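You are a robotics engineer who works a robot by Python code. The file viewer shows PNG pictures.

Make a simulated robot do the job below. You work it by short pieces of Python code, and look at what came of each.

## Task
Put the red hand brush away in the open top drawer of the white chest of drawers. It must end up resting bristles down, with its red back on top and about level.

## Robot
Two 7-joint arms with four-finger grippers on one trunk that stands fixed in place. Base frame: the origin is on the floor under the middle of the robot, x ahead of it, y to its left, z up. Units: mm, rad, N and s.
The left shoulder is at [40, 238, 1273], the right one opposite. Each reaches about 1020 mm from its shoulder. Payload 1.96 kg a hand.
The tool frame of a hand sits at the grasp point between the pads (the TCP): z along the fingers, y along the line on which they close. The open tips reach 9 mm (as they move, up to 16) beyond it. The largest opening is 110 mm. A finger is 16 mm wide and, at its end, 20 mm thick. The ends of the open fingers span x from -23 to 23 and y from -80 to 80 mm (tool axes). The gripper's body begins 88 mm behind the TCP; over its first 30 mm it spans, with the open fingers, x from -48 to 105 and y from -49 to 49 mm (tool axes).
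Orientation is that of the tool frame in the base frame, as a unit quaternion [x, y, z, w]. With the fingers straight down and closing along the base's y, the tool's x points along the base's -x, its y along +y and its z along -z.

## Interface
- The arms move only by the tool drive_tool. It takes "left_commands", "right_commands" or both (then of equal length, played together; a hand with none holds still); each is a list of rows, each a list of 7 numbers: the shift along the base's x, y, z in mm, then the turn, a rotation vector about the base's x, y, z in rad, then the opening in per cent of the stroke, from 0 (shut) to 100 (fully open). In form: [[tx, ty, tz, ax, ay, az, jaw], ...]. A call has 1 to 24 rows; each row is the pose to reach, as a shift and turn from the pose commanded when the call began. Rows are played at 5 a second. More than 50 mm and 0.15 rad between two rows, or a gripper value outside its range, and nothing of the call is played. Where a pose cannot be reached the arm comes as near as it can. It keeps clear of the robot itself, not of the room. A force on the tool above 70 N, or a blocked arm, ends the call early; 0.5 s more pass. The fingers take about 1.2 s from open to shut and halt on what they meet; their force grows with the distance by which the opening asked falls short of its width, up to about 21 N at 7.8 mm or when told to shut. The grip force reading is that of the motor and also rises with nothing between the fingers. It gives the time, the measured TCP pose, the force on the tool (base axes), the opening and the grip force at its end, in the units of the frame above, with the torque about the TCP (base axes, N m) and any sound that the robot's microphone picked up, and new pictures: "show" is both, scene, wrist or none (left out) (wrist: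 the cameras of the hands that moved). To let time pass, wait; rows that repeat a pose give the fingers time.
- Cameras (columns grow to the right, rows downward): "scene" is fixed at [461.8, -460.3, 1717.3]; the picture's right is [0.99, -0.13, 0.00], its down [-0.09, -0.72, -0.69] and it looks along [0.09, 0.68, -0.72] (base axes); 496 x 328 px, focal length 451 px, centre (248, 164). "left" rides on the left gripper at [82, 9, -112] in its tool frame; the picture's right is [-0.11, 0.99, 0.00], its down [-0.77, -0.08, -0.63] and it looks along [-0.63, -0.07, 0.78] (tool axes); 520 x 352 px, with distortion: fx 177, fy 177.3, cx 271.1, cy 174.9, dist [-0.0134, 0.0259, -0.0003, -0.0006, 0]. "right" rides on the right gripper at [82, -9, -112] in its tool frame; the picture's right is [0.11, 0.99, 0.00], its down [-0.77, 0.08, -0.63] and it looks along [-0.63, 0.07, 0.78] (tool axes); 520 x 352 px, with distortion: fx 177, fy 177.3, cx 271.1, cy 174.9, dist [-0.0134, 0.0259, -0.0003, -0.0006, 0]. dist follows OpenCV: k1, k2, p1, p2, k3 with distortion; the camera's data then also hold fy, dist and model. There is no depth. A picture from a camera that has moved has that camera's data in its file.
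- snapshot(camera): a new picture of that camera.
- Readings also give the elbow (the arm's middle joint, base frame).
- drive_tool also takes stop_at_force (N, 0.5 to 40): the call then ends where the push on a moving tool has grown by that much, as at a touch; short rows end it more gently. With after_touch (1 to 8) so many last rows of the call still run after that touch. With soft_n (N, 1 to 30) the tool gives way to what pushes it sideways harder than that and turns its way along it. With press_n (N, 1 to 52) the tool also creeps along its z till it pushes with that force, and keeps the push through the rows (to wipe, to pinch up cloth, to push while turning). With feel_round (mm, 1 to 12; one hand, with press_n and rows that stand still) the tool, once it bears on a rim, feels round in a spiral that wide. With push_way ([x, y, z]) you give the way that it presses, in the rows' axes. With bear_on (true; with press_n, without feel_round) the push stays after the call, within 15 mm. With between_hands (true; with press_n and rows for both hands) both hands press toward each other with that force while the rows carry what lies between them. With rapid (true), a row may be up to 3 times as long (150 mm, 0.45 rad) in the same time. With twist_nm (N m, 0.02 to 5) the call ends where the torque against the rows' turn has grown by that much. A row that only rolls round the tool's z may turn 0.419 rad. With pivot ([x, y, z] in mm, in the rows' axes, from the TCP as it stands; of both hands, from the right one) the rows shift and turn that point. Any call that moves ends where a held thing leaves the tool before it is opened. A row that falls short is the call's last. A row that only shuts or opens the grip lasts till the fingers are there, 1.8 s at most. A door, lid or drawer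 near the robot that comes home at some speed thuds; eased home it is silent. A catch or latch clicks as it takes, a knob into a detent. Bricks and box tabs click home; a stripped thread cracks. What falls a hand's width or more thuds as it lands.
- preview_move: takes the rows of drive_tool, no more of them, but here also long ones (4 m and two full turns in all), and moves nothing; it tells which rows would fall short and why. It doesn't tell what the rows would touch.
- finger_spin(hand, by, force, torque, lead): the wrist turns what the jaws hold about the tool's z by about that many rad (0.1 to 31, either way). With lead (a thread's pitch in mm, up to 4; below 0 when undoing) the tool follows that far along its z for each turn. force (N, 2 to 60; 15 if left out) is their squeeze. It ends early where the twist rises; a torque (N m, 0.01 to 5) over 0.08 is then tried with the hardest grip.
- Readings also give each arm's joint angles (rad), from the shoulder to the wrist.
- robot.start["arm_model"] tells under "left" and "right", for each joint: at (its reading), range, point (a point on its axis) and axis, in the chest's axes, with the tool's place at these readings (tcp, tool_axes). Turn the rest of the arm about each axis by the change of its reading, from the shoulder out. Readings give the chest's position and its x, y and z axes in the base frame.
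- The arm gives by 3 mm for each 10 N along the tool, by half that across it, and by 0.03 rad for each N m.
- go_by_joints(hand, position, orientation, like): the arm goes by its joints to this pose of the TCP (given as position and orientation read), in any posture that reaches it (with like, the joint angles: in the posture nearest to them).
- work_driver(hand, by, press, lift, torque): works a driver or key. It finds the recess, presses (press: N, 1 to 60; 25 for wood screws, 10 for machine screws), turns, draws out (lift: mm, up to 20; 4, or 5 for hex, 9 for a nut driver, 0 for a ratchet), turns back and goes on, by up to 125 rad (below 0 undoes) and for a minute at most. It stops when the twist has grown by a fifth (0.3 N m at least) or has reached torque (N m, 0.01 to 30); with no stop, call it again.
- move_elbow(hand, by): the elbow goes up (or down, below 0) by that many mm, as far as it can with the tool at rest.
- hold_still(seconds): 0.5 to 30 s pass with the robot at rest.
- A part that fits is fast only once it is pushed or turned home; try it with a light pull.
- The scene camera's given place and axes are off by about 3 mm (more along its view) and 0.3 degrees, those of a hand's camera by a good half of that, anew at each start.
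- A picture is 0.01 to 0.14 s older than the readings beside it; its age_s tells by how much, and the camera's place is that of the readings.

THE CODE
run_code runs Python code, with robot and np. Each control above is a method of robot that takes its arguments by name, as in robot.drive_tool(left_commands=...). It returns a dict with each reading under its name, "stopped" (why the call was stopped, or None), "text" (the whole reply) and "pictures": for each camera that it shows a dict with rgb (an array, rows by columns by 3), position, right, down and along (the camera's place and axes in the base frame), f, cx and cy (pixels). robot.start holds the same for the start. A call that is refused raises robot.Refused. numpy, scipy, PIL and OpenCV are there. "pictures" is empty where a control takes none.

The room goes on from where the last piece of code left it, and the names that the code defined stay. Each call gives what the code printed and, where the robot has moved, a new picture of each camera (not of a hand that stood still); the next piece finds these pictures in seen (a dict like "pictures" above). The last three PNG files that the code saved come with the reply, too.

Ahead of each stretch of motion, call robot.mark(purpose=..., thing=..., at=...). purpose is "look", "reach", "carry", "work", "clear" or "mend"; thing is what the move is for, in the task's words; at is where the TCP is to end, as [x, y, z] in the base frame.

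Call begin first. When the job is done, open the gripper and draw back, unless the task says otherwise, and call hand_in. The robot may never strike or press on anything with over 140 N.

Request:
begin()

```text
The code runs in /workdir/runs/start0.
clock: 0.0
left_position: [606.4, 427.3, 1282.2]
left_orientation: [-0.06, 0.998, 0.0, 0.001]
left_force: [1.1, 0.7, 0.0]
left_ft_torque: [-0.01, -0.02, 0.01]
left_width: 110.1
left_grasp_force: 0.1
left_joint angles: [1.815, -0.293, 1.314, 1.421, 0.403, 2.485, 1.094]
left_elbow: [457.2, 141.0, 1386.9]
right_position: [429.2, -124.4, 1251.1]
right_orientation: [-0.059, 0.998, 0.0, 0.0]
right_force: [0.6, 0.0, 0.4]
right_ft_torque: [0.0, 0.0, 0.02]
right_width: 109.8
right_grasp_force: 0.0
right_joint angles: [1.808, 0.572, -1.246, 2.103, -2.021, 2.339, -2.505]
right_elbow: [416.8, -451.4, 1375.0]
chest position: [-0.7, 0.3, 1272.9]
chest axes: [[1.0, 0.0, 0.0], [0.0, 1.0, 0.0], [0.0, 0.0, 1.0]]
at 0 s; pictures: scene, right, left
```

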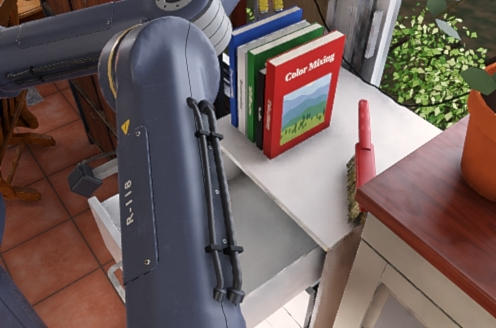

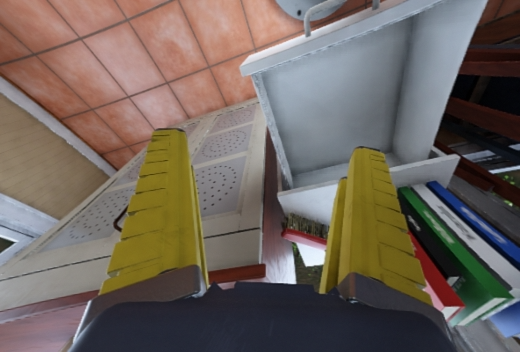

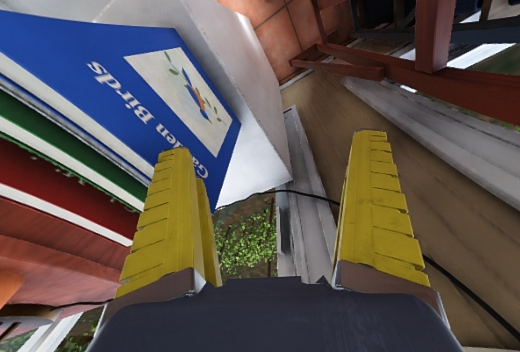

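```python
from PIL import Image
import cv2
print(robot.start.keys())
P=robot.start['pictures']
for k,v in P.items():
    print(k,{a:b for a,b in v.items() if a!='rgb'})
    Image.fromarray(v['rgb']).resize((v['rgb'].shape[1]*3,v['rgb'].shape[0]*3),Image.LANCZOS).save(f'{k}0.png')
print(robot.start['arm_model'])
```

```text
dict_keys(['stopped', 'text', 'clock', 'left_position', 'left_orientation', 'left_force', 'left_ft_torque', 'left_width', 'left_grasp_force', 'left_joint angles', 'left_elbow', 'right_position', 'right_orientation', 'right_force', 'right_ft_torque', 'right_width', 'right_grasp_force', 'right_joint angles', 'right_elbow', 'chest position', 'chest axes', 'pictures', 'arm_model'])
scene {'position': array([ 461.8, -460.3, 1717.3]), 'right': array([ 0.9916, -0.1296,  0.    ]), 'down': array([-0.0938, -0.7173, -0.6904]), 'along': array([ 0.0895,  0.6845, -0.7235]), 'f': 450.6, 'cx': 248.0, 'cy': 164.0, 'age_s': 0.064}
right {'position': array([ 347.6, -142.9, 1365.4]), 'right': array([-2.224e-01,  9.749e-01, -6.000e-04]), 'down': array([0.7575, 0.1732, 0.6295]), 'along': array([ 0.6139,  0.1394, -0.777 ]), 'f': 177.0, 'cx': 271.1, 'cy': 174.9, 'fy': 177.3, 'dist': array([-0.0134,  0.0259, -0.0003, -0.0006,  0.    ]), 'model': 'radial', 'age_s': 0.076}
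left {'position': array([ 523.6,  424.7, 1393.5]), 'right': array([-1.170e-02,  9.999e-01, -8.000e-04]), 'down': array([0.7748, 0.0096, 0.6321]), 'along': array([ 0.6321,  0.0067, -0.7749]), 'f': 177.0, 'cx': 271.1, 'cy': 174.9, 'fy': 177.3, 'dist': array([-0.0134,  0.0259, -0.0003, -0.0006,  0.    ]), 'model': 'radial', 'age_s': 0.073}
{'left': {'at': [1.81497, -0.29234, 1.31423, 1.42017, 0.40369, 2.485, 1.09485], 'range': [[-1.15192, 2.96706], [-0.40143, 2.56563], [-2.56563, 2.56563], [0.03491, 2.51327], [-2.86234, 2.86234], [-2.86234, 2.86234], [-3.00197, 3.00197]], 'point': [[40.0, 161.1, 0.0], [40.0, 238.3, 0.0], [163.4, 200.0, 30.7], [458.1, 141.4, 112.8], [525.5, 223.2, 156.7], [606.4, 427.0, 237.2], [606.5, 427.1, 182.2]], 'axis': [[0.0, -1.0, 0.0], [-0.2417, 0.0, 0.9704], [-0.9292, 0.2883, -0.2314], [-0.3048, -0.243, 0.9209], [-0.3464, -0.8724, -0.3448], [-0.7177, -0.4856, 0.4991], [-0.001, -0.0008, 1.0]], 'slides': [False, False, False, False, False, False, False], 'tcp': [606.6, 427.2, 9.4], 'tool_axes': [[-0.993, -0.1185, -0.0011], [-0.1185, 0.993, 0.0006], [0.001, 0.0008, -1.0]]}, 'right': {'at': [1.80746, 0.57247, -1.24617, 2.10312, -2.02161, 2.33804, -2.5049], 'range': [[-1.15192, 2.96706], [-0.40143, 2.56563], [-2.56563, 2.56563], [0.03491, 2.51327], [-2.86234, 2.86234], [-2.86234, 2.86234], [-3.00197, 3.00197]], 'point': [[40.0, -161.1, 0.0], [40.0, -238.3, 0.0], [148.5, -310.2, 26.2], [415.6, -451.7, 101.4], [440.7, -348.1, 144.0], [429.2, -123.6, 207.3], [429.2, -123.5, 152.3]], 'axis': [[0.0, -1.0, 0.0], [0.2344, 0.0, -0.9721], [0.8171, -0.5418, 0.197], [-0.3901, -0.2681, 0.8809], [-0.049, 0.9614, 0.2709], [-0.5939, 0.6307, -0.4995], [-0.0006, 0.0005, -1.0]], 'slides': [False, False, False, False, False, False, False], 'tcp': [429.1, -123.4, -20.5], 'tool_axes':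 [[-0.993, -0.1183, 0.0005], [-0.1183, 0.993, 0.0006], [-0.0006, 0.0005, -1.0]]}}
at 0 s; pictures: scene0.png, right0.png, left0.png
```

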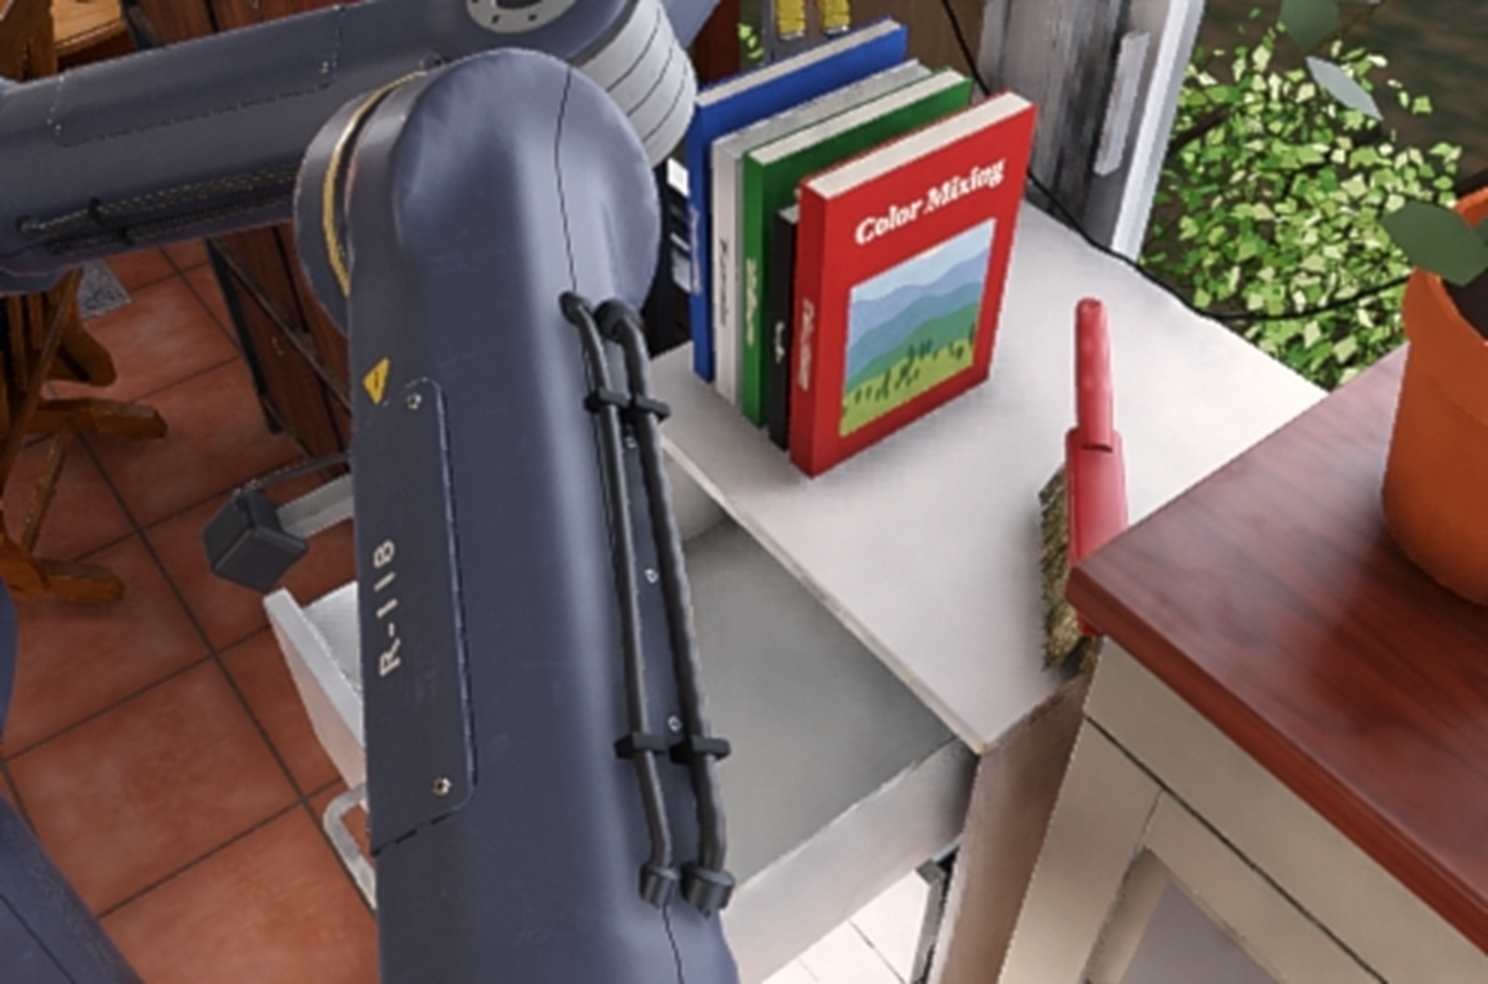

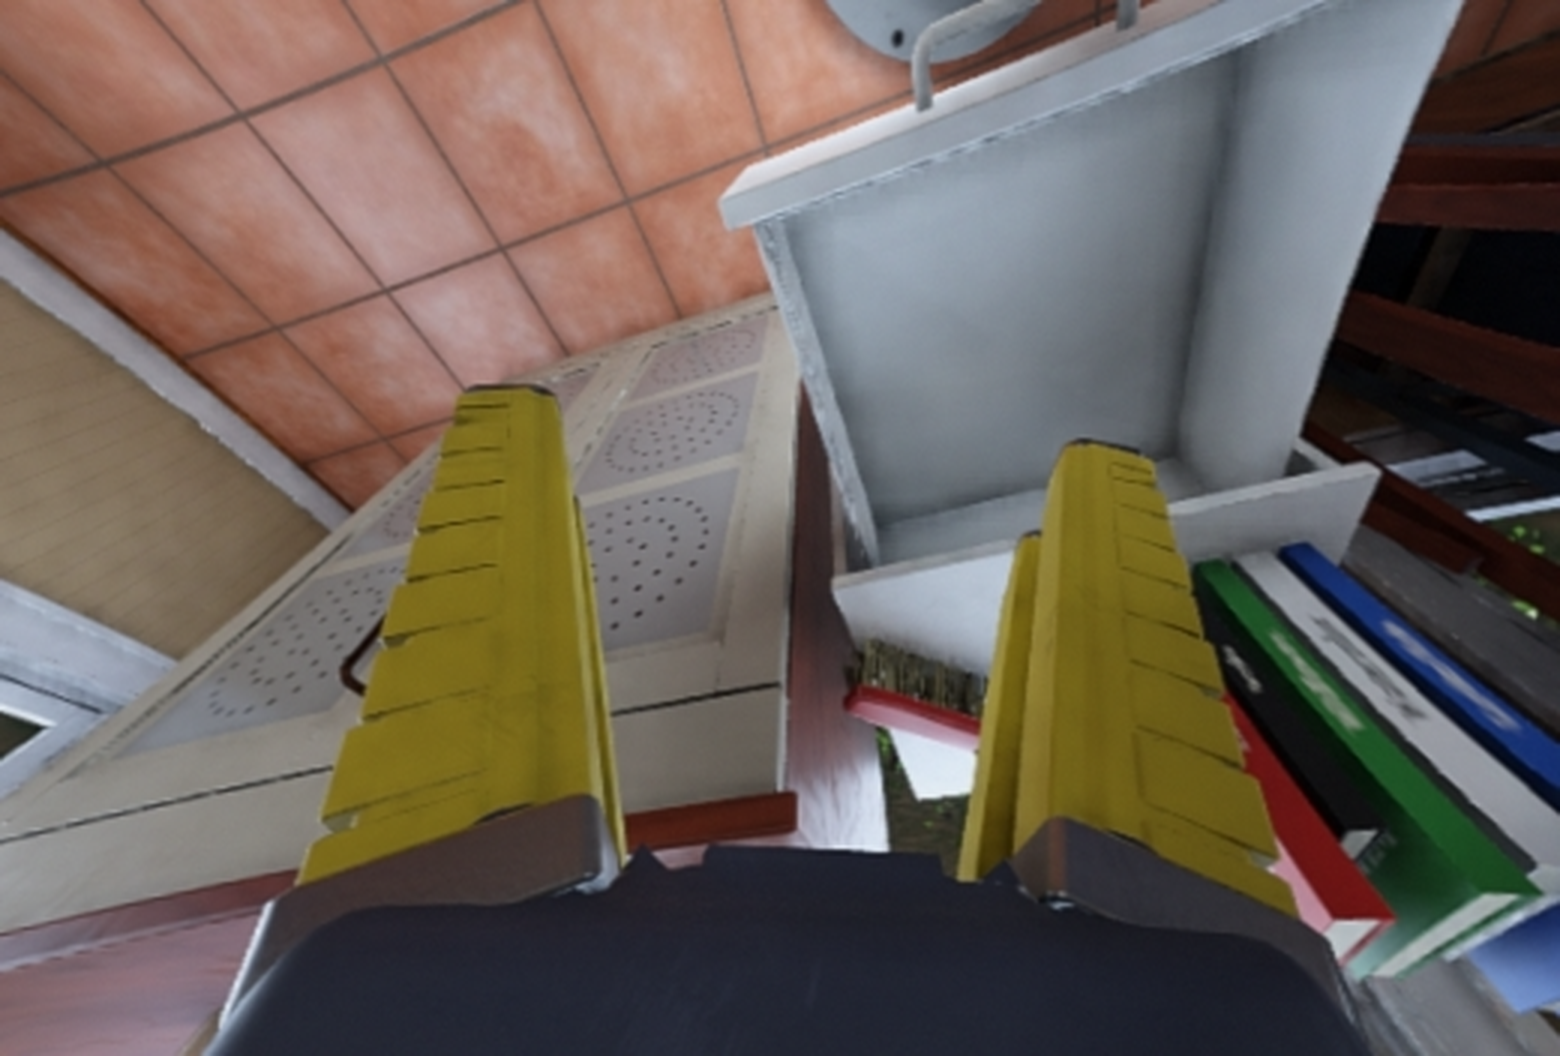

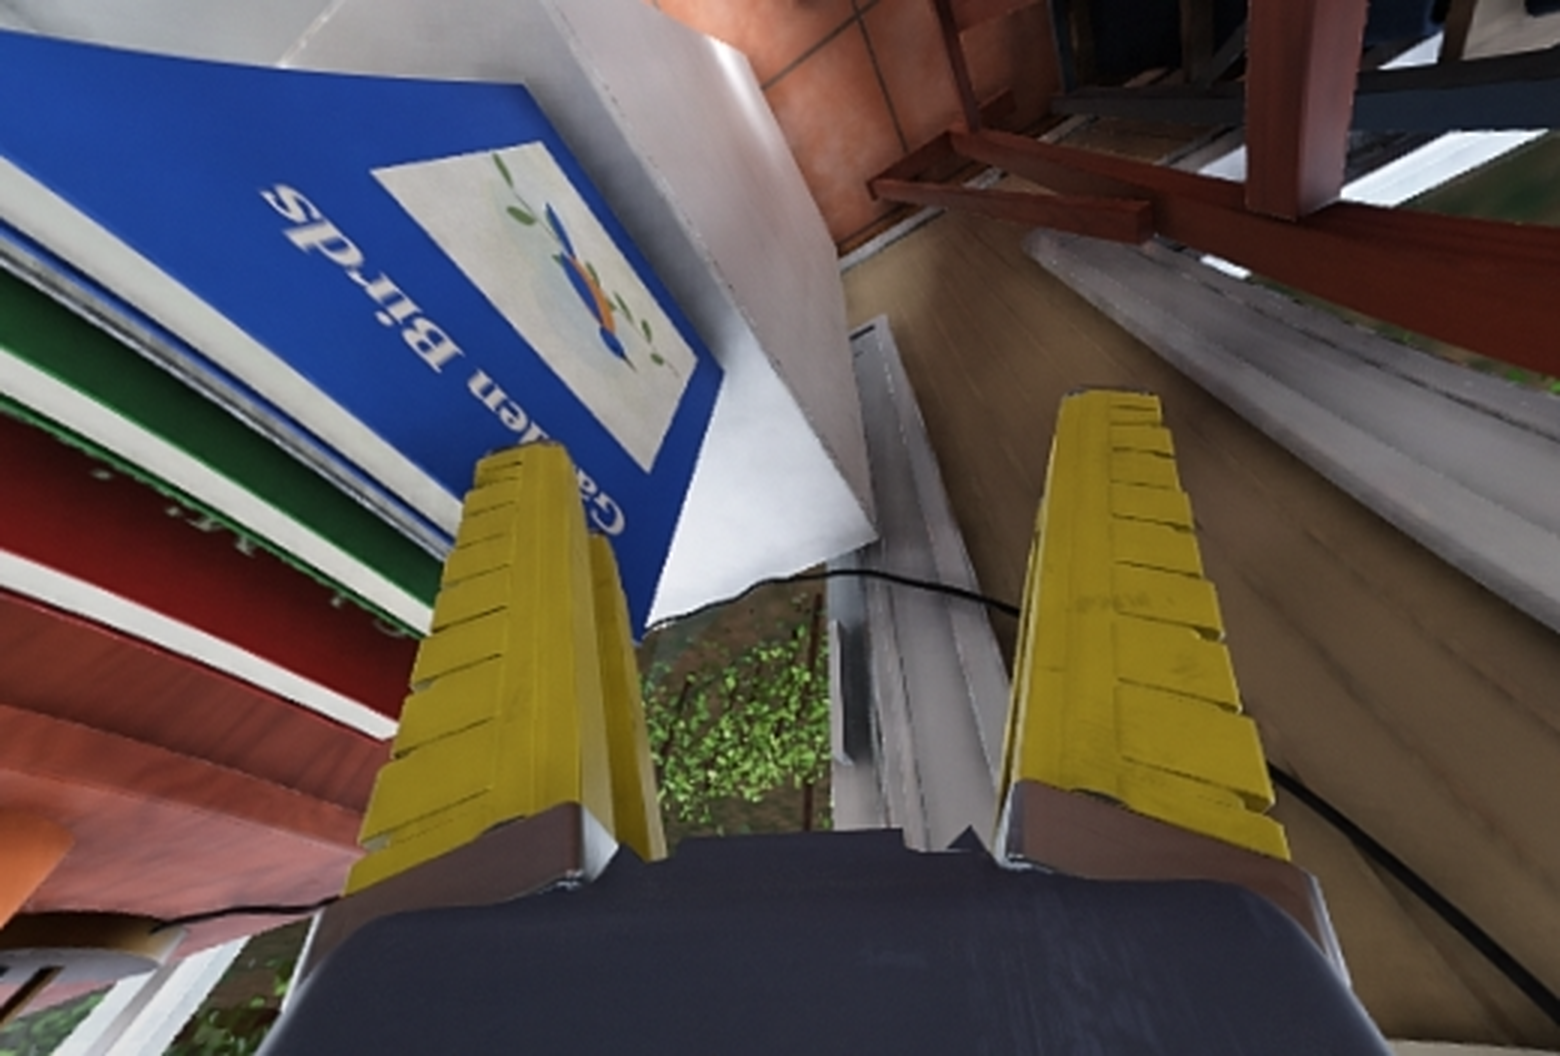

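```python
from scipy.spatial.transform import Rotation as R
np.set_printoptions(precision=3,suppress=True,linewidth=150)
def ray(c,u,v):
    K=np.array([[c['f'],0,c['cx']],[0,c.get('fy',c['f']),c['cy']],[0,0,1]])
    d=np.array(c.get('dist',np.zeros(5)),float)
    p=cv2.undistortPointsIter(np.array([[[u,v]]],float),K,d,None,None,(cv2.TERM_CRITERIA_COUNT|cv2.TERM_CRITERIA_EPS,100,1e-9))[0,0]
    r=p[0]*c['right']+p[1]*c['down']+c['along']
    return np.array(c['position'],float),r/np.linalg.norm(r)
def proj(c,X):
    X=np.atleast_2d(X)-c['position']
    Q=np.stack([X@c['right'],X@c['down'],X@c['along']],1)
    K=np.array([[c['f'],0,c['cx']],[0,c.get('fy',c['f']),c['cy']],[0,0,1]])
    d=np.array(c.get('dist',np.zeros(5)),float)
    return cv2.projectPoints(Q,np.zeros(3),np.zeros(3),K,d)[0][:,0]
def tri(*rs):
    A=np.zeros((3,3));b=np.zeros(3)
    for o,d in rs:
        M=np.eye(3)-np.outer(d,d);A+=M;b+=M@o
    X=np.linalg.solve(A,b)
    return X,[round(float(np.linalg.norm(np.cross(X-o,d))),1) for o,d in rs]
def onz(r,z):
    o,d=r;return o+d*(z-o[2])/d[2]
def r3(c,u,v,s=3): return ray(c,(u+.5)/s-.5,(v+.5)/s-.5)
S,Rr,L=P['scene'],P['right'],P['left']
print('chest FR',tri(r3(S,980,748),r3(Rr,833,585)))
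print('sideboard top corner',tri(r3(S,1073,567),r3(Rr,795,830)))
print('sideboard top corner low',tri(r3(S,1066,598),r3(Rr,795,793)))
print('red book top',tri(r3(S,827,200),r3(Rr,1338,920)))
print('red book top L',tri(r3(S,801,181),r3(Rr,1395,918)))
print('blue book bottom',tri(r3(S,695,372),r3(Rr,1308,543),r3(L,524,85)))
print('green top',tri(r3(S,743,155),r3(Rr,1542,893)))
def crop(c,x0,y0,x1,y1,s,name):
    im=Image.fromarray(c['rgb']).crop((x0,y0,x1,y1)).resize(((x1-x0)*s,(y1-y0)*s),Image.BICUBIC);im.save(name)
crop(S,310,85,420,260,7,'a.png')
crop(Rr,260,180,360,290,10,'b.png')
```

```text
chest FR (array([ 648.647,  -57.181, 1059.543]), [2.4, 2.4])
sideboard top corner (array([ 663.582,  -80.4  , 1242.505]), [2.3, 2.3])
sideboard top corner low (array([ 663.571,  -81.344, 1221.87 ]), [1.8, 1.8])
red book top (array([ 591.082,  167.248, 1282.576]), [1.8, 1.8])
red book top L (array([ 580.064,  186.498, 1282.45 ]), [2.8, 2.8])
blue book bottom (array([ 523.752,  285.009, 1059.097]), [3.0, 2.7, 1.0])
green top (array([ 552.814,  234.963, 1272.139]), [2.0, 2.0])
at 0 s; pictures: a.png, b.png
```

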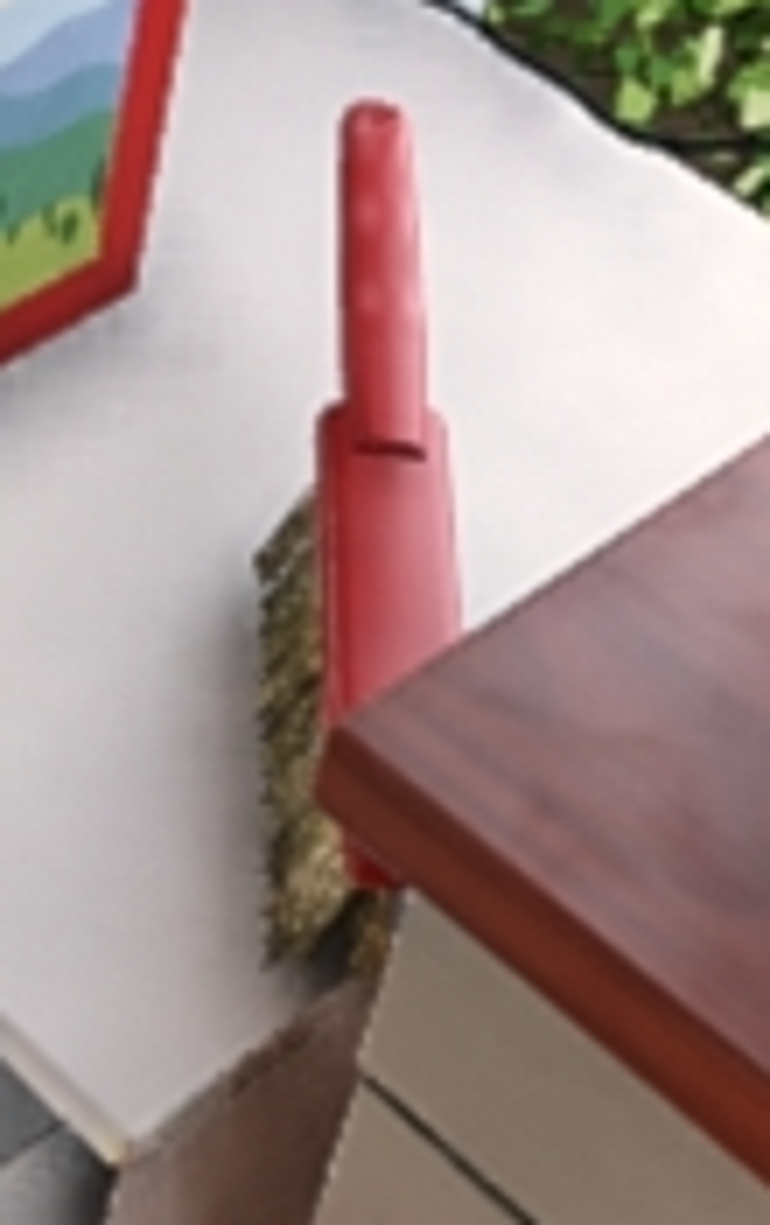

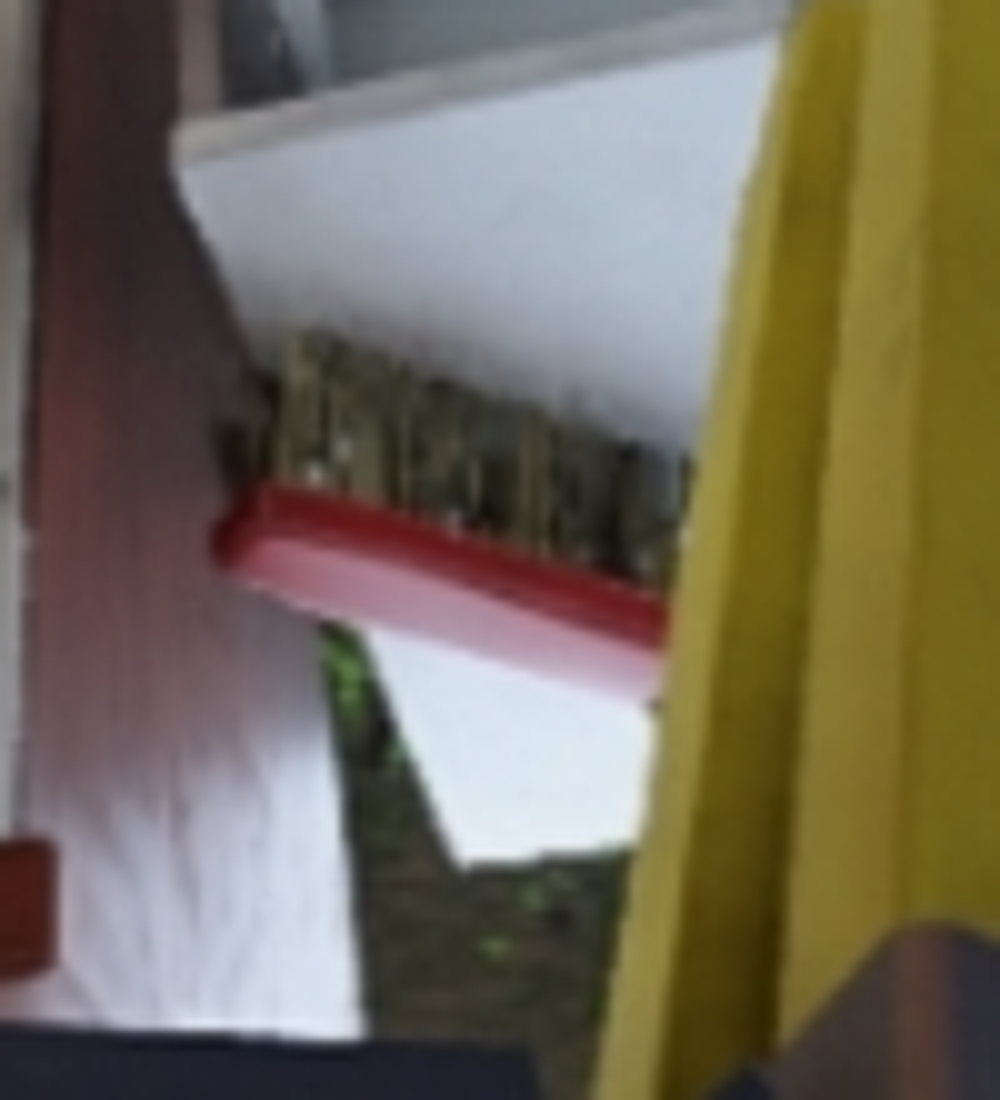

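```python
def rc(c,x0,y0,s,u,v): return ray(c,x0+(u+.5)/s-.5,y0+(v+.5)/s-.5)
sa=lambda u,v: rc(S,310,85,7,u,v)
rb=lambda u,v: rc(Rr,260,180,10,u,v)
Z=1060
print('top corners')
print('FR',onz(r3(S,980,742),Z),onz(rb(175,170),Z))
print('FL',onz(r3(Rr,1382,470),Z))
print('front edge',onz(r3(S,670,440),Z))
print('BR',onz(rb(462,868),Z),'BL',onz(r3(L,877,538),Z), onz(r3(L,545,0),Z))
print('back edge',onz(r3(S,1325,390),Z),onz(r3(S,1030,200),Z))
print('red book bottom',onz(r3(S,812,478),Z),onz(r3(S,988,380),Z), 'top far',onz(r3(S,1035,103),1283))
print('bristles bottom near left', tri(sa(268,965),rb(290,335)), onz(sa(268,965),Z),onz(rb(290,335),Z))
print('bristle bottom far left',onz(sa(255,560),Z),onz(rb(640,455),Z))
print('head near left bottom',tri(sa(350,885),rb(268,487)))
for z in (1100,1110,1120,1130):
    print(z,'head far L',onz(sa(320,415),z),'far R',onz(sa(445,415),z),'handle start',onz(sa(390,442),z),'tip',onz(sa(372,103),z))
    print('   right cam: top edge', onz(rb(258,535),z),onz(rb(660,650),z),onz(rb(228,572),z),onz(rb(650,705),z))
print('sideboard edge',onz(r3(S,1400,348),1243),onz(r3(S,1488,925),1243))
for z in (1020,1030,1040,1050):
    print(z,'drawer right wall top: ',onz(r3(Rr,765,225),z),onz(r3(Rr,865,560),z),'scene',onz(r3(S,960,742),z),onz(r3(S,740,890),z))
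    print('   left wall', onz(r3(Rr,1462,0),z),onz(r3(Rr,1298,440),z), 'front', onz(r3(Rr,722,205),z),onz(r3(Rr,728,230),z),onz(r3(Rr,1330,0),z),'scene FL',onz(r3(S,264,600),z),onz(r3(S,284,588),z))
for z in (900,920,940,960):
    print(z,'floor',onz(r3(Rr,1240,50),z),onz(r3(Rr,1178,455),z),onz(r3(Rr,880,528),z),'scene',onz(r3(S,690,540),z),onz(r3(S,730,520),z))
```

```text
top corners
FR [ 650.802  -50.898 1060.   ] [ 652.488  -58.56  1060.   ]
FL [ 457.089  273.306 1060.   ]
front edge [ 497.818  219.068 1060.   ]
BR [ 998.015  141.374 1060.   ] BL [ 808.097  479.542 1060.   ] [ 496.771  304.781 1060.   ]
back edge [ 973.321  209.397 1060.   ] [ 827.059  470.515 1060.   ]
red book bottom [ 590.065  169.634 1060.   ] [ 733.878  251.67  1060.   ] top far [ 734.555  255.068 1283.   ]
bristles bottom near left (array([ 697.179,  -15.057, 1070.264]), [2.2, 2.2]) [ 701.982   -5.322 1060.   ] [ 707.098  -12.956 1060.   ]
bristle bottom far left [ 738.596  134.415 1060.   ] [ 736.58   100.962 1060.   ]
head near left bottom (array([ 710.04 ,  -20.199, 1108.119]), [1.8, 1.8])
1100 head far L [ 755.718  150.824 1100.   ] far R [ 790.74   146.247 1100.   ] handle start [ 771.968  137.686 1100.   ] tip [ 813.203  285.708 1100.   ]
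   right cam: top edge [ 740.768  -14.929 1100.   ] [ 770.631  112.02  1100.   ] [ 759.424  -18.052 1100.   ] [ 799.807  121.753 1100.   ]
1110 head far L [ 750.956  140.924 1110.   ] far R [ 785.411  136.421 1110.   ] handle start [ 766.944  127.999 1110.   ] tip [ 807.51   273.623 1110.   ]
   right cam: top edge [ 725.954  -19.751 1110.   ] [ 754.691  102.414 1110.   ] [ 743.907  -22.756 1110.   ] [ 782.768  111.781 1110.   ]
1120 head far L [ 746.195  131.024 1120.   ] far R [ 780.083  126.595 1120.   ] handle start [ 761.919  118.312 1120.   ] tip [ 801.818  261.538 1120.   ]
   right cam: top edge [ 711.14   -24.573 1120.   ] [ 738.752   92.809 1120.   ] [ 728.39  -27.46 1120.  ] [ 765.73   101.809 1120.   ]
1130 head far L [ 741.434  121.124 1130.   ] far R [ 774.754  116.769 1130.   ] handle start [ 756.894  108.625 1130.   ] tip [ 796.125  249.453 1130.   ]
   right cam: top edge [ 696.325  -29.395 1130.   ] [ 722.813   83.204 1130.   ] [ 712.873  -32.164 1130.   ] [ 748.691   91.837 1130.   ]
sideboard edge [ 885.406   49.931 1243.   ] [ 765.502 -267.373 1243.   ]
1020 drawer right wall top:  [ 410.351 -157.847 1020.   ] [ 648.48   -28.605 1020.   ] scene [ 650.278  -24.412 1020.   ] [ 505.678 -103.225 1020.   ]
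   left wall [ 264.221  132.993 1020.   ] [ 462.189  248.358 1020.   ] front [ 406.007 -183.043 1020.   ] [ 417.636 -178.258 1020.   ] [ 271.488   78.457 1020.   ] scene FL [ 219.173  143.527 1020.   ] [ 231.25  152.34 1020.  ]
1030 drawer right wall top:  [ 408.534 -157.414 1030.   ] [ 639.769  -31.914 1030.   ] scene [ 647.575  -30.663 1030.   ] [ 505.048 -108.346 1030.   ]
   left wall [ 266.635  125.006 1030.   ] [ 458.872  237.03  1030.   ] front [ 404.316 -181.881 1030.   ] [ 415.609 -177.234 1030.   ] [ 273.692   72.048 1030.   ] scene FL [ 222.653  134.868 1030.   ] [ 234.557  143.554 1030.   ]
1040 drawer right wall top:  [ 406.717 -156.981 1040.   ] [ 631.058  -35.223 1040.   ] scene [ 644.872  -36.914 1040.   ] [ 504.419 -113.466 1040.   ]
   left wall [ 269.049  117.018 1040.   ] [ 455.554  225.703 1040.   ] front [ 402.625 -180.719 1040.   ] [ 413.581 -176.21  1040.   ] [ 275.896   65.639 1040.   ] scene FL [ 226.133  126.208 1040.   ] [ 237.863  134.769 1040.   ]
1050 drawer right wall top:  [ 404.9   -156.549 1050.   ] [ 622.347  -38.532 1050.   ] scene [ 642.169  -43.165 1050.   ] [ 503.79  -118.587 1050.   ]
   left wall [ 271.463  109.03  1050.   ] [ 452.237  214.375 1050.   ] front [ 400.934 -179.556 1050.   ] [ 411.553 -175.187 1050.   ] [ 278.099   59.23  1050.   ] scene FL [ 229.612  117.549 1050.   ] [ 241.169  125.983 1050.   ]
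900 floor [271.22  120.365 900.   ] [542.523 281.458 900.   ] [701.993  13.861 900.   ] scene [511.979 266.61  900.   ] [546.739 284.194 900.   ]
920 floor [274.502 109.051 920.   ] [534.147 263.222 920.   ] [686.763   7.125 920.   ] scene [510.751 248.822 920.   ] [544.66  265.976 920.   ]
940 floor [277.785  97.738 940.   ] [525.77  244.986 940.   ] [671.534   0.388 940.   ] scene [509.523 231.034 940.   ] [542.582 247.757 940.   ]
960 floor [281.067  86.424 960.   ] [517.394 226.749 960.   ] [656.304  -6.349 960.   ] scene [508.295 213.246 960.   ] [540.503 229.539 960.   ]
at 0 s; pictures: none, as the robot has not moved
```

```python
def Rdown(deg):
    a=np.radians(deg);x=np.array([np.cos(a),np.sin(a),0]);z=np.array([0,0,-1.]);return R.from_matrix(np.stack([x,np.cross(z,x),z],1))
p0=np.array(robot.start['right_position']);R0=R.from_quat(robot.start['right_orientation'])
def rows_from(p0,R0,wps):
    return [[*map(float,np.array(p)-p0),*map(float,(Rw*R0.inv()).as_rotvec()),float(j)] for p,Rw,j in wps]
for gy,py in ((100,27),(70,-5)):
    gx=755+(gy-100)*.28
    wps=[((600,20,1285),Rdown(130),80),((gx,gy,1230),Rdown(74),65),((gx,gy,1112),Rdown(74),65),((gx,gy,1112),Rdown(74),30),((gx-15,gy+5,1145),Rdown(74),30),((600,20,1145),Rdown(76),30),((445,py,1140),Rdown(87),30),((445,py,1060),Rdown(87),30),((445,py,970),Rdown(87),30),((445,py-30,1150),Rdown(87),60)]
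    r=robot.preview_move(right_commands=rows_from(p0,R0,wps));print(r['text']);print(r.keys())
```

```text
right hand would fall short: row 2, 3, 4 (row 2: the arm is stretched; short by 28.0 mm and 0.14 rad; another posture of the arm reaches the last pose)
dict_keys(['stopped', 'text', 'right hand would fall short', 'pictures'])
right hand would fall short: row 2 (row 2: the arm is stretched; short by 5.0 mm and 0.017 rad; another posture of the arm reaches the last pose)
dict_keys(['stopped', 'text', 'right hand would fall short', 'pictures'])
at 0 s; pictures: scene
```

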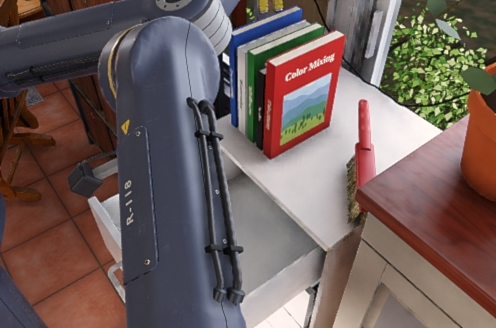

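```python
for py in (20,40,60,80,110,140):
    wps=[((600,0,1285),Rdown(130),80),((742,55,1200),Rdown(74),65),((742,55,1112),Rdown(74),65),((600,20,1145),Rdown(76),30),((445,py,1145),Rdown(87),30)]
    r=robot.preview_move(right_commands=rows_from(p0,R0,wps));print(py,r['text'])
def Rt(deg,tilt):
    # tilt about the tool's y: wrist leans toward the tool's -x
    return Rdown(deg)*R.from_euler('y',tilt,degrees=True)
print(Rt(74,10).as_matrix())
for tilt in (0,5,10):
  for gy in (55,70,85):
    gx=755+(gy-100)*.28
    wps=[((600,20,1285),Rt(130,tilt),80),((gx-20,gy,1230),Rt(74,tilt),65),((gx,gy,1160),Rt(74,tilt),65),((gx,gy,1110),Rt(74,tilt),65)]
    r=robot.preview_move(right_commands=rows_from(p0,R0,wps));print(tilt,gy,r['text'])
```

```text
20 every row is in reach
40 right hand would fall short: row 5 (row 5: the arm would meet the other arm; short by 46.0 mm and 0.07 rad; no clear posture reaches the last pose from here; it does with the tool turned by [0.017, 0.262, 0.0] rad about the base axes)
60 right hand would fall short: row 5 (row 5: the arm would meet the other arm; short by 66.0 mm and 0.087 rad; no clear posture reaches the last pose from here; it does with the tool turned by [0.192, 0.175, 0.0] rad about the base axes)
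80 right hand would fall short: row 5 (row 5: the arm would meet the other arm; short by 81.0 mm and 0.105 rad; no clear posture reaches the last pose from here; it does with the tool turned by [0.192, 0.175, 0.0] rad about the base axes)
110 right hand would fall short: row 5 (row 5: the arm would meet the other arm; short by 99.0 mm and 0.122 rad; no clear posture reaches the last pose from here; it does with the tool turned by [0.035, 0.524, 0.0] rad about the base axes)
140 right hand would fall short: row 5 (row 5: the arm would meet the other arm; short by 118.0 mm and 0.122 rad; no clear posture reaches the last pose from here; it does with the tool turned by [0.384, 0.349, 0.0] rad about the base axes)
[[ 0.271  0.961  0.048]
 [ 0.947 -0.276  0.167]
 [ 0.174  0.    -0.985]]
0 55 every row is in reach
0 70 every row is in reach
0 85 every row is in reach
5 55 every row is in reach
5 70 every row is in reach
5 85 every row is in reach
10 55 every row is in reach
10 70 every row is in reach
10 85 every row is in reach
at 0 s; pictures: scene
```

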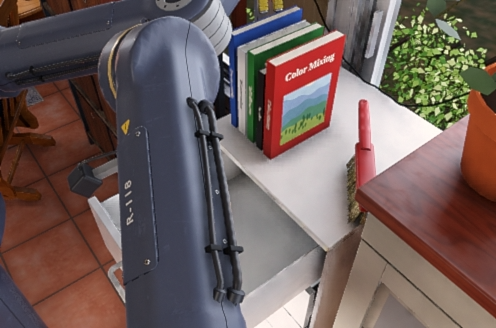

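```python
from scipy.interpolate import CubicSpline
def bez(pts,t):
    pts=[np.array(p,float) for p in pts]
    while len(pts)>1: pts=[a*(1-t)+b*t for a,b in zip(pts[:-1],pts[1:])]
    return pts[0]
def ease(n,k=0.5):
    t=np.arange(1,n+1)/n
    return (1-k)*t+k*(3*t*t-2*t**3)
def check(rows):
    a=np.vstack([np.zeros(7),rows])
    return np.linalg.norm(np.diff(a[:,:3],axis=0),axis=1).max(), max((R.from_rotvec(a[i+1,3:6])*R.from_rotvec(a[i,3:6]).inv()).magnitude() for i in range(len(rows)))
y0=np.degrees(np.arctan2(*R0.as_matrix()[[1,0],0]))%360
pre=np.array([743,68,1190.])
wps=[(bez([p0,(560,-10,1285),(725,75,1280),pre],t),Rdown(y0+(74-y0)*t),100+(66-100)*min(1,t*1.5)) for t in ease(18)]
rows=rows_from(p0,R0,wps);print(check(rows))
pv=robot.preview_move(right_commands=rows);print(pv['text'])
if 'every row' in pv['text']:
    robot.mark(purpose='reach',thing='red hand brush',at=[746,70,1112])
    r=robot.drive_tool(right_commands=rows,show='both');print(r['text'])
    cp,cR=pre.copy(),Rdown(74)
    P1=r['pictures']
    crop(P1['right'],0,0,520,352,3,'r1.png');crop(P1['scene'],0,0,496,328,3,'s1.png')
```

```text
(np.float64(31.796201531057868), 0.13633947217293865)
every row is in reach
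clock: 4.0
left_position: [606.4, 427.3, 1282.2]
left_orientation: [-0.06, 0.998, 0.0, 0.001]
left_force: [0.8, -0.1, 0.3]
left_ft_torque: [0.03, 0.01, 0.0]
left_width: 110.1
left_grasp_force: 0.1
left_joint angles: [1.815, -0.293, 1.314, 1.421, 0.403, 2.485, 1.094]
left_elbow: [457.2, 141.0, 1386.9]
right_position: [743.1, 69.4, 1191.8]
right_orientation: [0.798, 0.602, -0.001, -0.001]
right_force: [0.4, -0.6, -0.3]
right_ft_torque: [0.0, -0.03, -0.04]
right_width: 74.1
right_grasp_force: 1.9
right_joint angles: [1.74, -0.211, -1.401, 0.449, -2.41, 2.224, -1.417]
right_elbow: [459.4, -114.4, 1352.1]
right joints allow a turn about the tool's z of: [4.538, -1.571]
chest position: [-0.7, 0.3, 1272.9]
chest axes: [[1.0, 0.0, 0.0], [0.0, 1.0, 0.0], [0.0, 0.0, 1.0]]
at 4 s; pictures: scene, right, r1.png, s1.png
```

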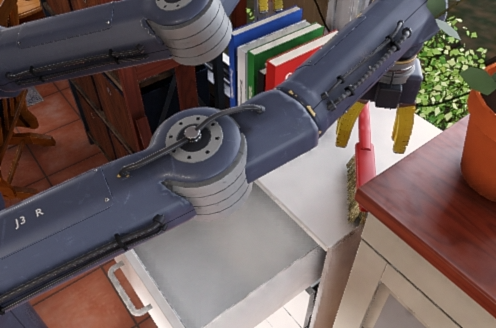

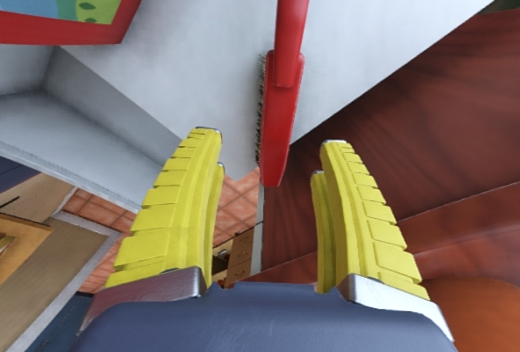

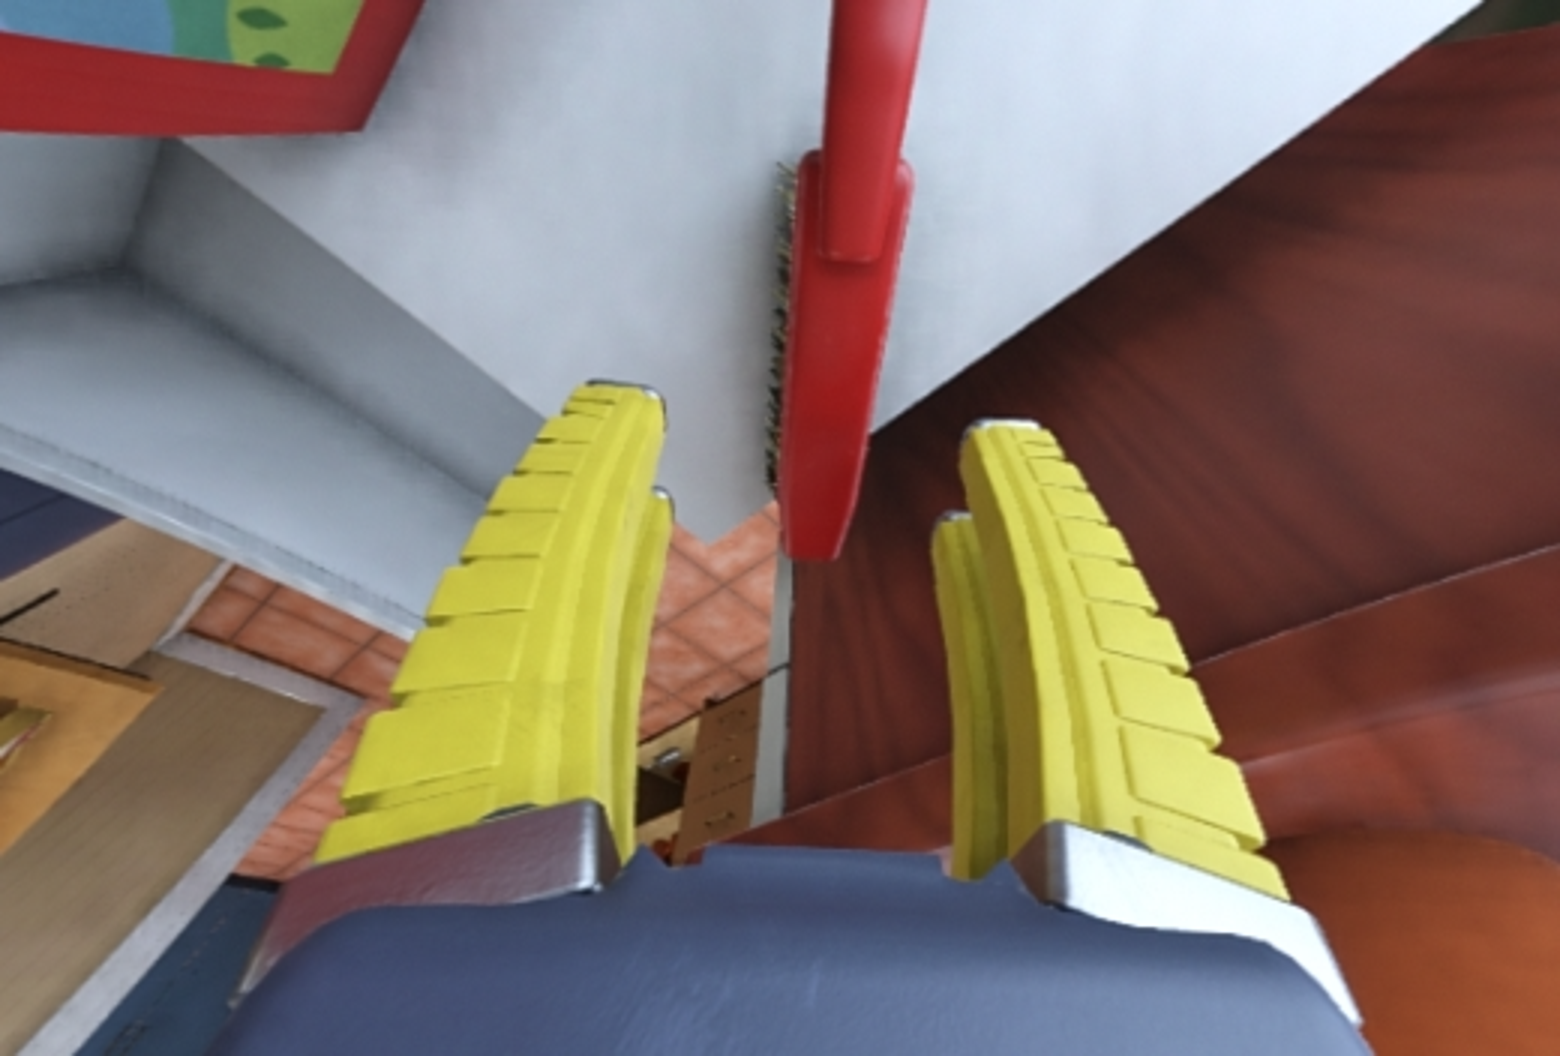

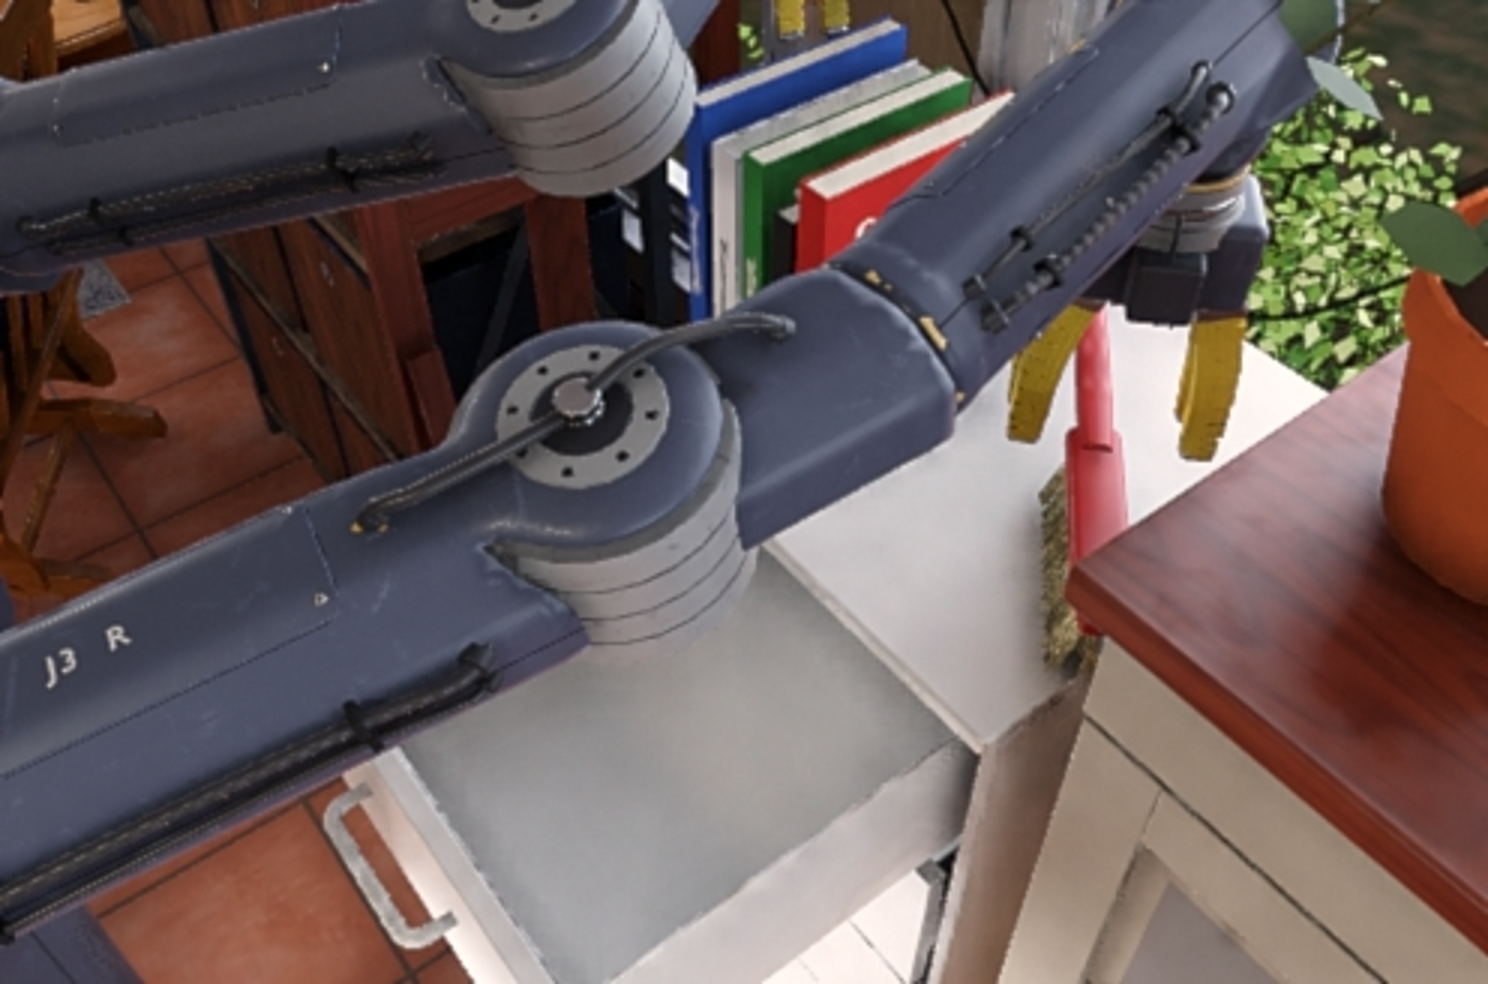

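```python
R1=P1['right'];S1=P1['scene']
print('handle start',tri(sa(390,442),r3(R1,849,260)))
print('head far L',tri(sa(325,412),r3(R1,805,158)),'R',tri(sa(441,415),r3(R1,908,168)))
print('near tip L',tri(rb(256,530),r3(R1,792,559)),'R',tri(rb(222,570),r3(R1,836,558)))
print('chest FR',tri(r3(S,980,742),rb(175,170),r3(R1,708,543)))
print('red book',tri(r3(S,812,478),r3(R1,362,130)))
print('drawer floor FR corner', [onz(r3(R1,122,268),z) for z in (900,920,940)])
print('drawer right wall top', [(onz(r3(R1,0,425),z),onz(r3(R1,420,620),z)) for z in (1020,1030,1040)])
print('drawer floor right edge',[onz(r3(R1,480,495),z) for z in (900,920,940)])
for z in (1115,1120,1125):
    print(z,[onz(r3(R1,u,v),z) for u,v in ((793,270),(899,270),(782,450),(867,450),(814,558),(856,160))])
crop(R1,230,0,330,200,6,'a.png')
```

```text
handle start (array([ 759.616,  110.305, 1127.802]), [1.7, 1.7])
head far L (array([ 751.234,  136.466, 1115.04 ]), [1.1, 1.1]) R (array([ 780.926,  128.979, 1117.598]), [0.6, 0.6])
near tip L (array([ 717.426,  -22.118, 1113.568]), [1.0, 1.0]) R (array([ 738.384,  -25.504, 1112.663]), [0.6, 0.6])
chest FR (array([ 654.37 ,  -52.931, 1056.368]), [4.7, 4.9, 2.4])
red book (array([ 591.203,  166.381, 1060.77 ]), [2.4, 2.4])
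drawer floor FR corner [array([278.194, 126.659, 900.   ]), array([301.911, 127.8  , 920.   ]), array([325.628, 128.94 , 940.   ])]
drawer right wall top [(array([ 282.829,   70.425, 1020.   ]), array([ 389.951, -119.668, 1020.   ])), (array([ 299.533,   73.215, 1030.   ]), array([ 402.885, -110.186, 1030.   ])), (array([ 316.238,   76.006, 1040.   ]), array([ 415.818, -100.705, 1040.   ]))]
drawer floor right edge [array([399.591, -83.734, 900.   ]), array([417.3  , -72.181, 920.   ]), array([435.009, -60.628, 940.   ])]
1115 [array([ 742.808,  106.859, 1115.   ]), array([ 777.311,  100.968, 1115.   ]), array([ 725.063,   40.42 , 1115.   ]), array([ 759.497,   34.539, 1115.   ]), array([ 727.869,  -20.886, 1115.   ]), array([ 766.901,  133.003, 1115.   ])]
1120 [array([ 743.193,  107.992, 1120.   ]), array([ 776.784,  102.256, 1120.   ]), array([ 725.918,   43.309, 1120.   ]), array([ 759.441,   37.584, 1120.   ]), array([ 728.65 ,  -16.376, 1120.   ]), array([ 766.65 ,  133.445, 1120.   ])]
1125 [array([ 743.579,  109.124, 1125.   ]), array([ 776.258,  103.545, 1125.   ]), array([ 726.773,   46.199, 1125.   ]), array([ 759.386,   40.629, 1125.   ]), array([ 729.43 ,  -11.865, 1125.   ]), array([ 766.399,  133.886, 1125.   ])]
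at 4 s; pictures: a.png
```

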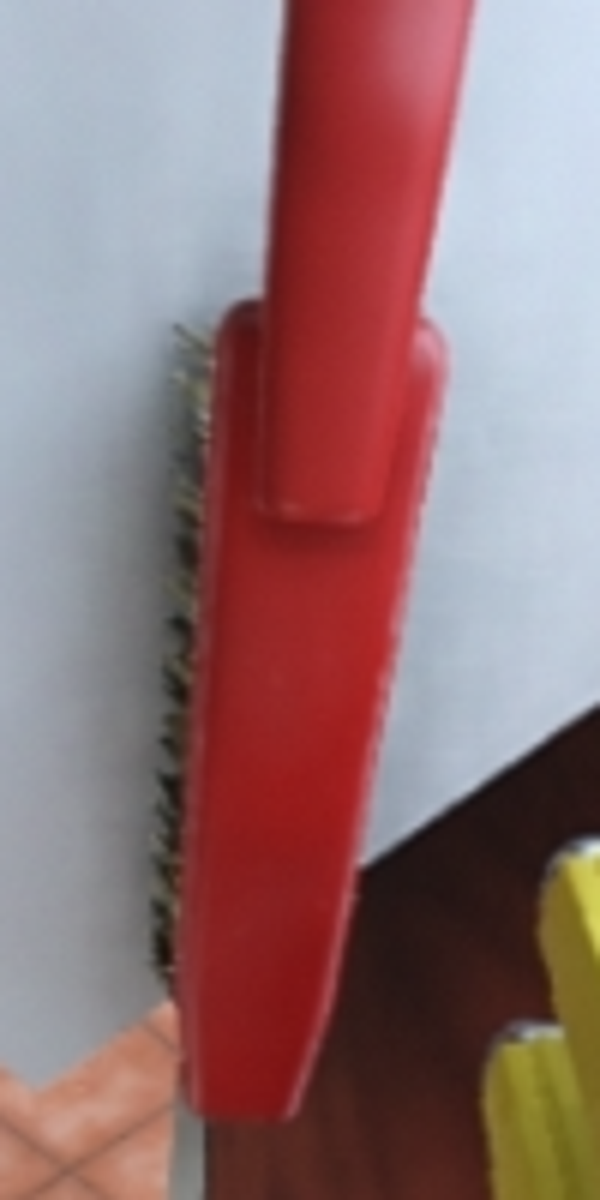

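```python
g=np.array([751.,71.5,1110.])
wps=[(bez([cp,(g[0],g[1],1160),g],t),Rdown(74+1.5*min(1,2*t)),66-10*t) for t in ease(6,0.8)]
rows=rows_from(cp,cR,wps);print(check(rows))
pv=robot.preview_move(right_commands=rows);print(pv['text'])
def brief(r):
    print({k:v for k,v in r.items() if k.startswith('right') or k in('stopped','clock') or 'sound' in k})
if 'every row' in pv['text']:
    robot.mark(purpose='reach',thing='red hand brush',at=list(map(float,g)))
    r=robot.drive_tool(right_commands=rows,show='both');brief(r)
    cp,cR=g.copy(),Rdown(75.5)
    P2=r['pictures']
    if r['stopped'] is None and np.linalg.norm(np.array(r['right_position'])-g)<4 and np.linalg.norm(r['right_force'])<4:
        r=robot.drive_tool(right_commands=[[0,0,0,0,0,0,0]],show='both');print(r['text'])
        P3=r['pictures']
    crop(r['pictures']['right'],0,0,520,352,3,'r1.png');crop(r['pictures']['scene'],290,60,450,260,6,'s1.png')
```

```text
(np.float64(19.155891764816094), 0.011829453819072602)
every row is in reach
{'stopped': None, 'clock': 5.7, 'right_position': [750.8, 72.9, 1110.8], 'right_orientation': [0.79, 0.613, -0.001, -0.001], 'right_force': [-0.4, 0.1, -0.4], 'right_ft_torque': [-0.01, -0.01, 0.01], 'right_width': 63.5, 'right_grasp_force': 2.6, 'right_joint angles': [1.621, -0.199, -1.396, 0.492, -2.402, 2.093, -1.34], 'right_elbow': [469.3, -118.6, 1298.9], "right joints allow a turn about the tool's z of": [4.363, -1.745]}
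clock: 6.6
left_position: [606.4, 427.2, 1282.3]
left_orientation: [-0.06, 0.998, 0.0, 0.001]
left_force: [-0.6, 0.0, 0.1]
left_mean force: [-0.06, 0.01, -0.01]
left_ft_torque: [0.01, 0.03, 0.0]
left_width: 110.1
left_grasp_force: 0.0
left_joint angles: [1.815, -0.293, 1.314, 1.421, 0.403, 2.485, 1.094]
left_elbow: [457.2, 141.0, 1386.9]
right_position: [750.5, 71.5, 1112.4]
right_orientation: [0.79, 0.613, -0.001, -0.001]
right_force: [1.3, 0.3, 1.9]
right_mean force: [0.27, -0.08, 0.89]
right_ft_torque: [-0.01, -0.03, 0.03]
right_width: 34.1
right_grasp_force: 21.8
right_joint angles: [1.625, -0.199, -1.398, 0.49, -2.402, 2.093, -1.342]
right_elbow: [464.6, -119.8, 1304.6]
right joints allow a turn about the tool's z of: [4.363, -1.745]
chest position: [-0.7, 0.3, 1272.9]
chest axes: [[1.0, 0.0, 0.0], [0.0, 1.0, 0.0], [0.0, 0.0, 1.0]]
at 7 s; pictures: scene, right, r1.png, s1.png
```

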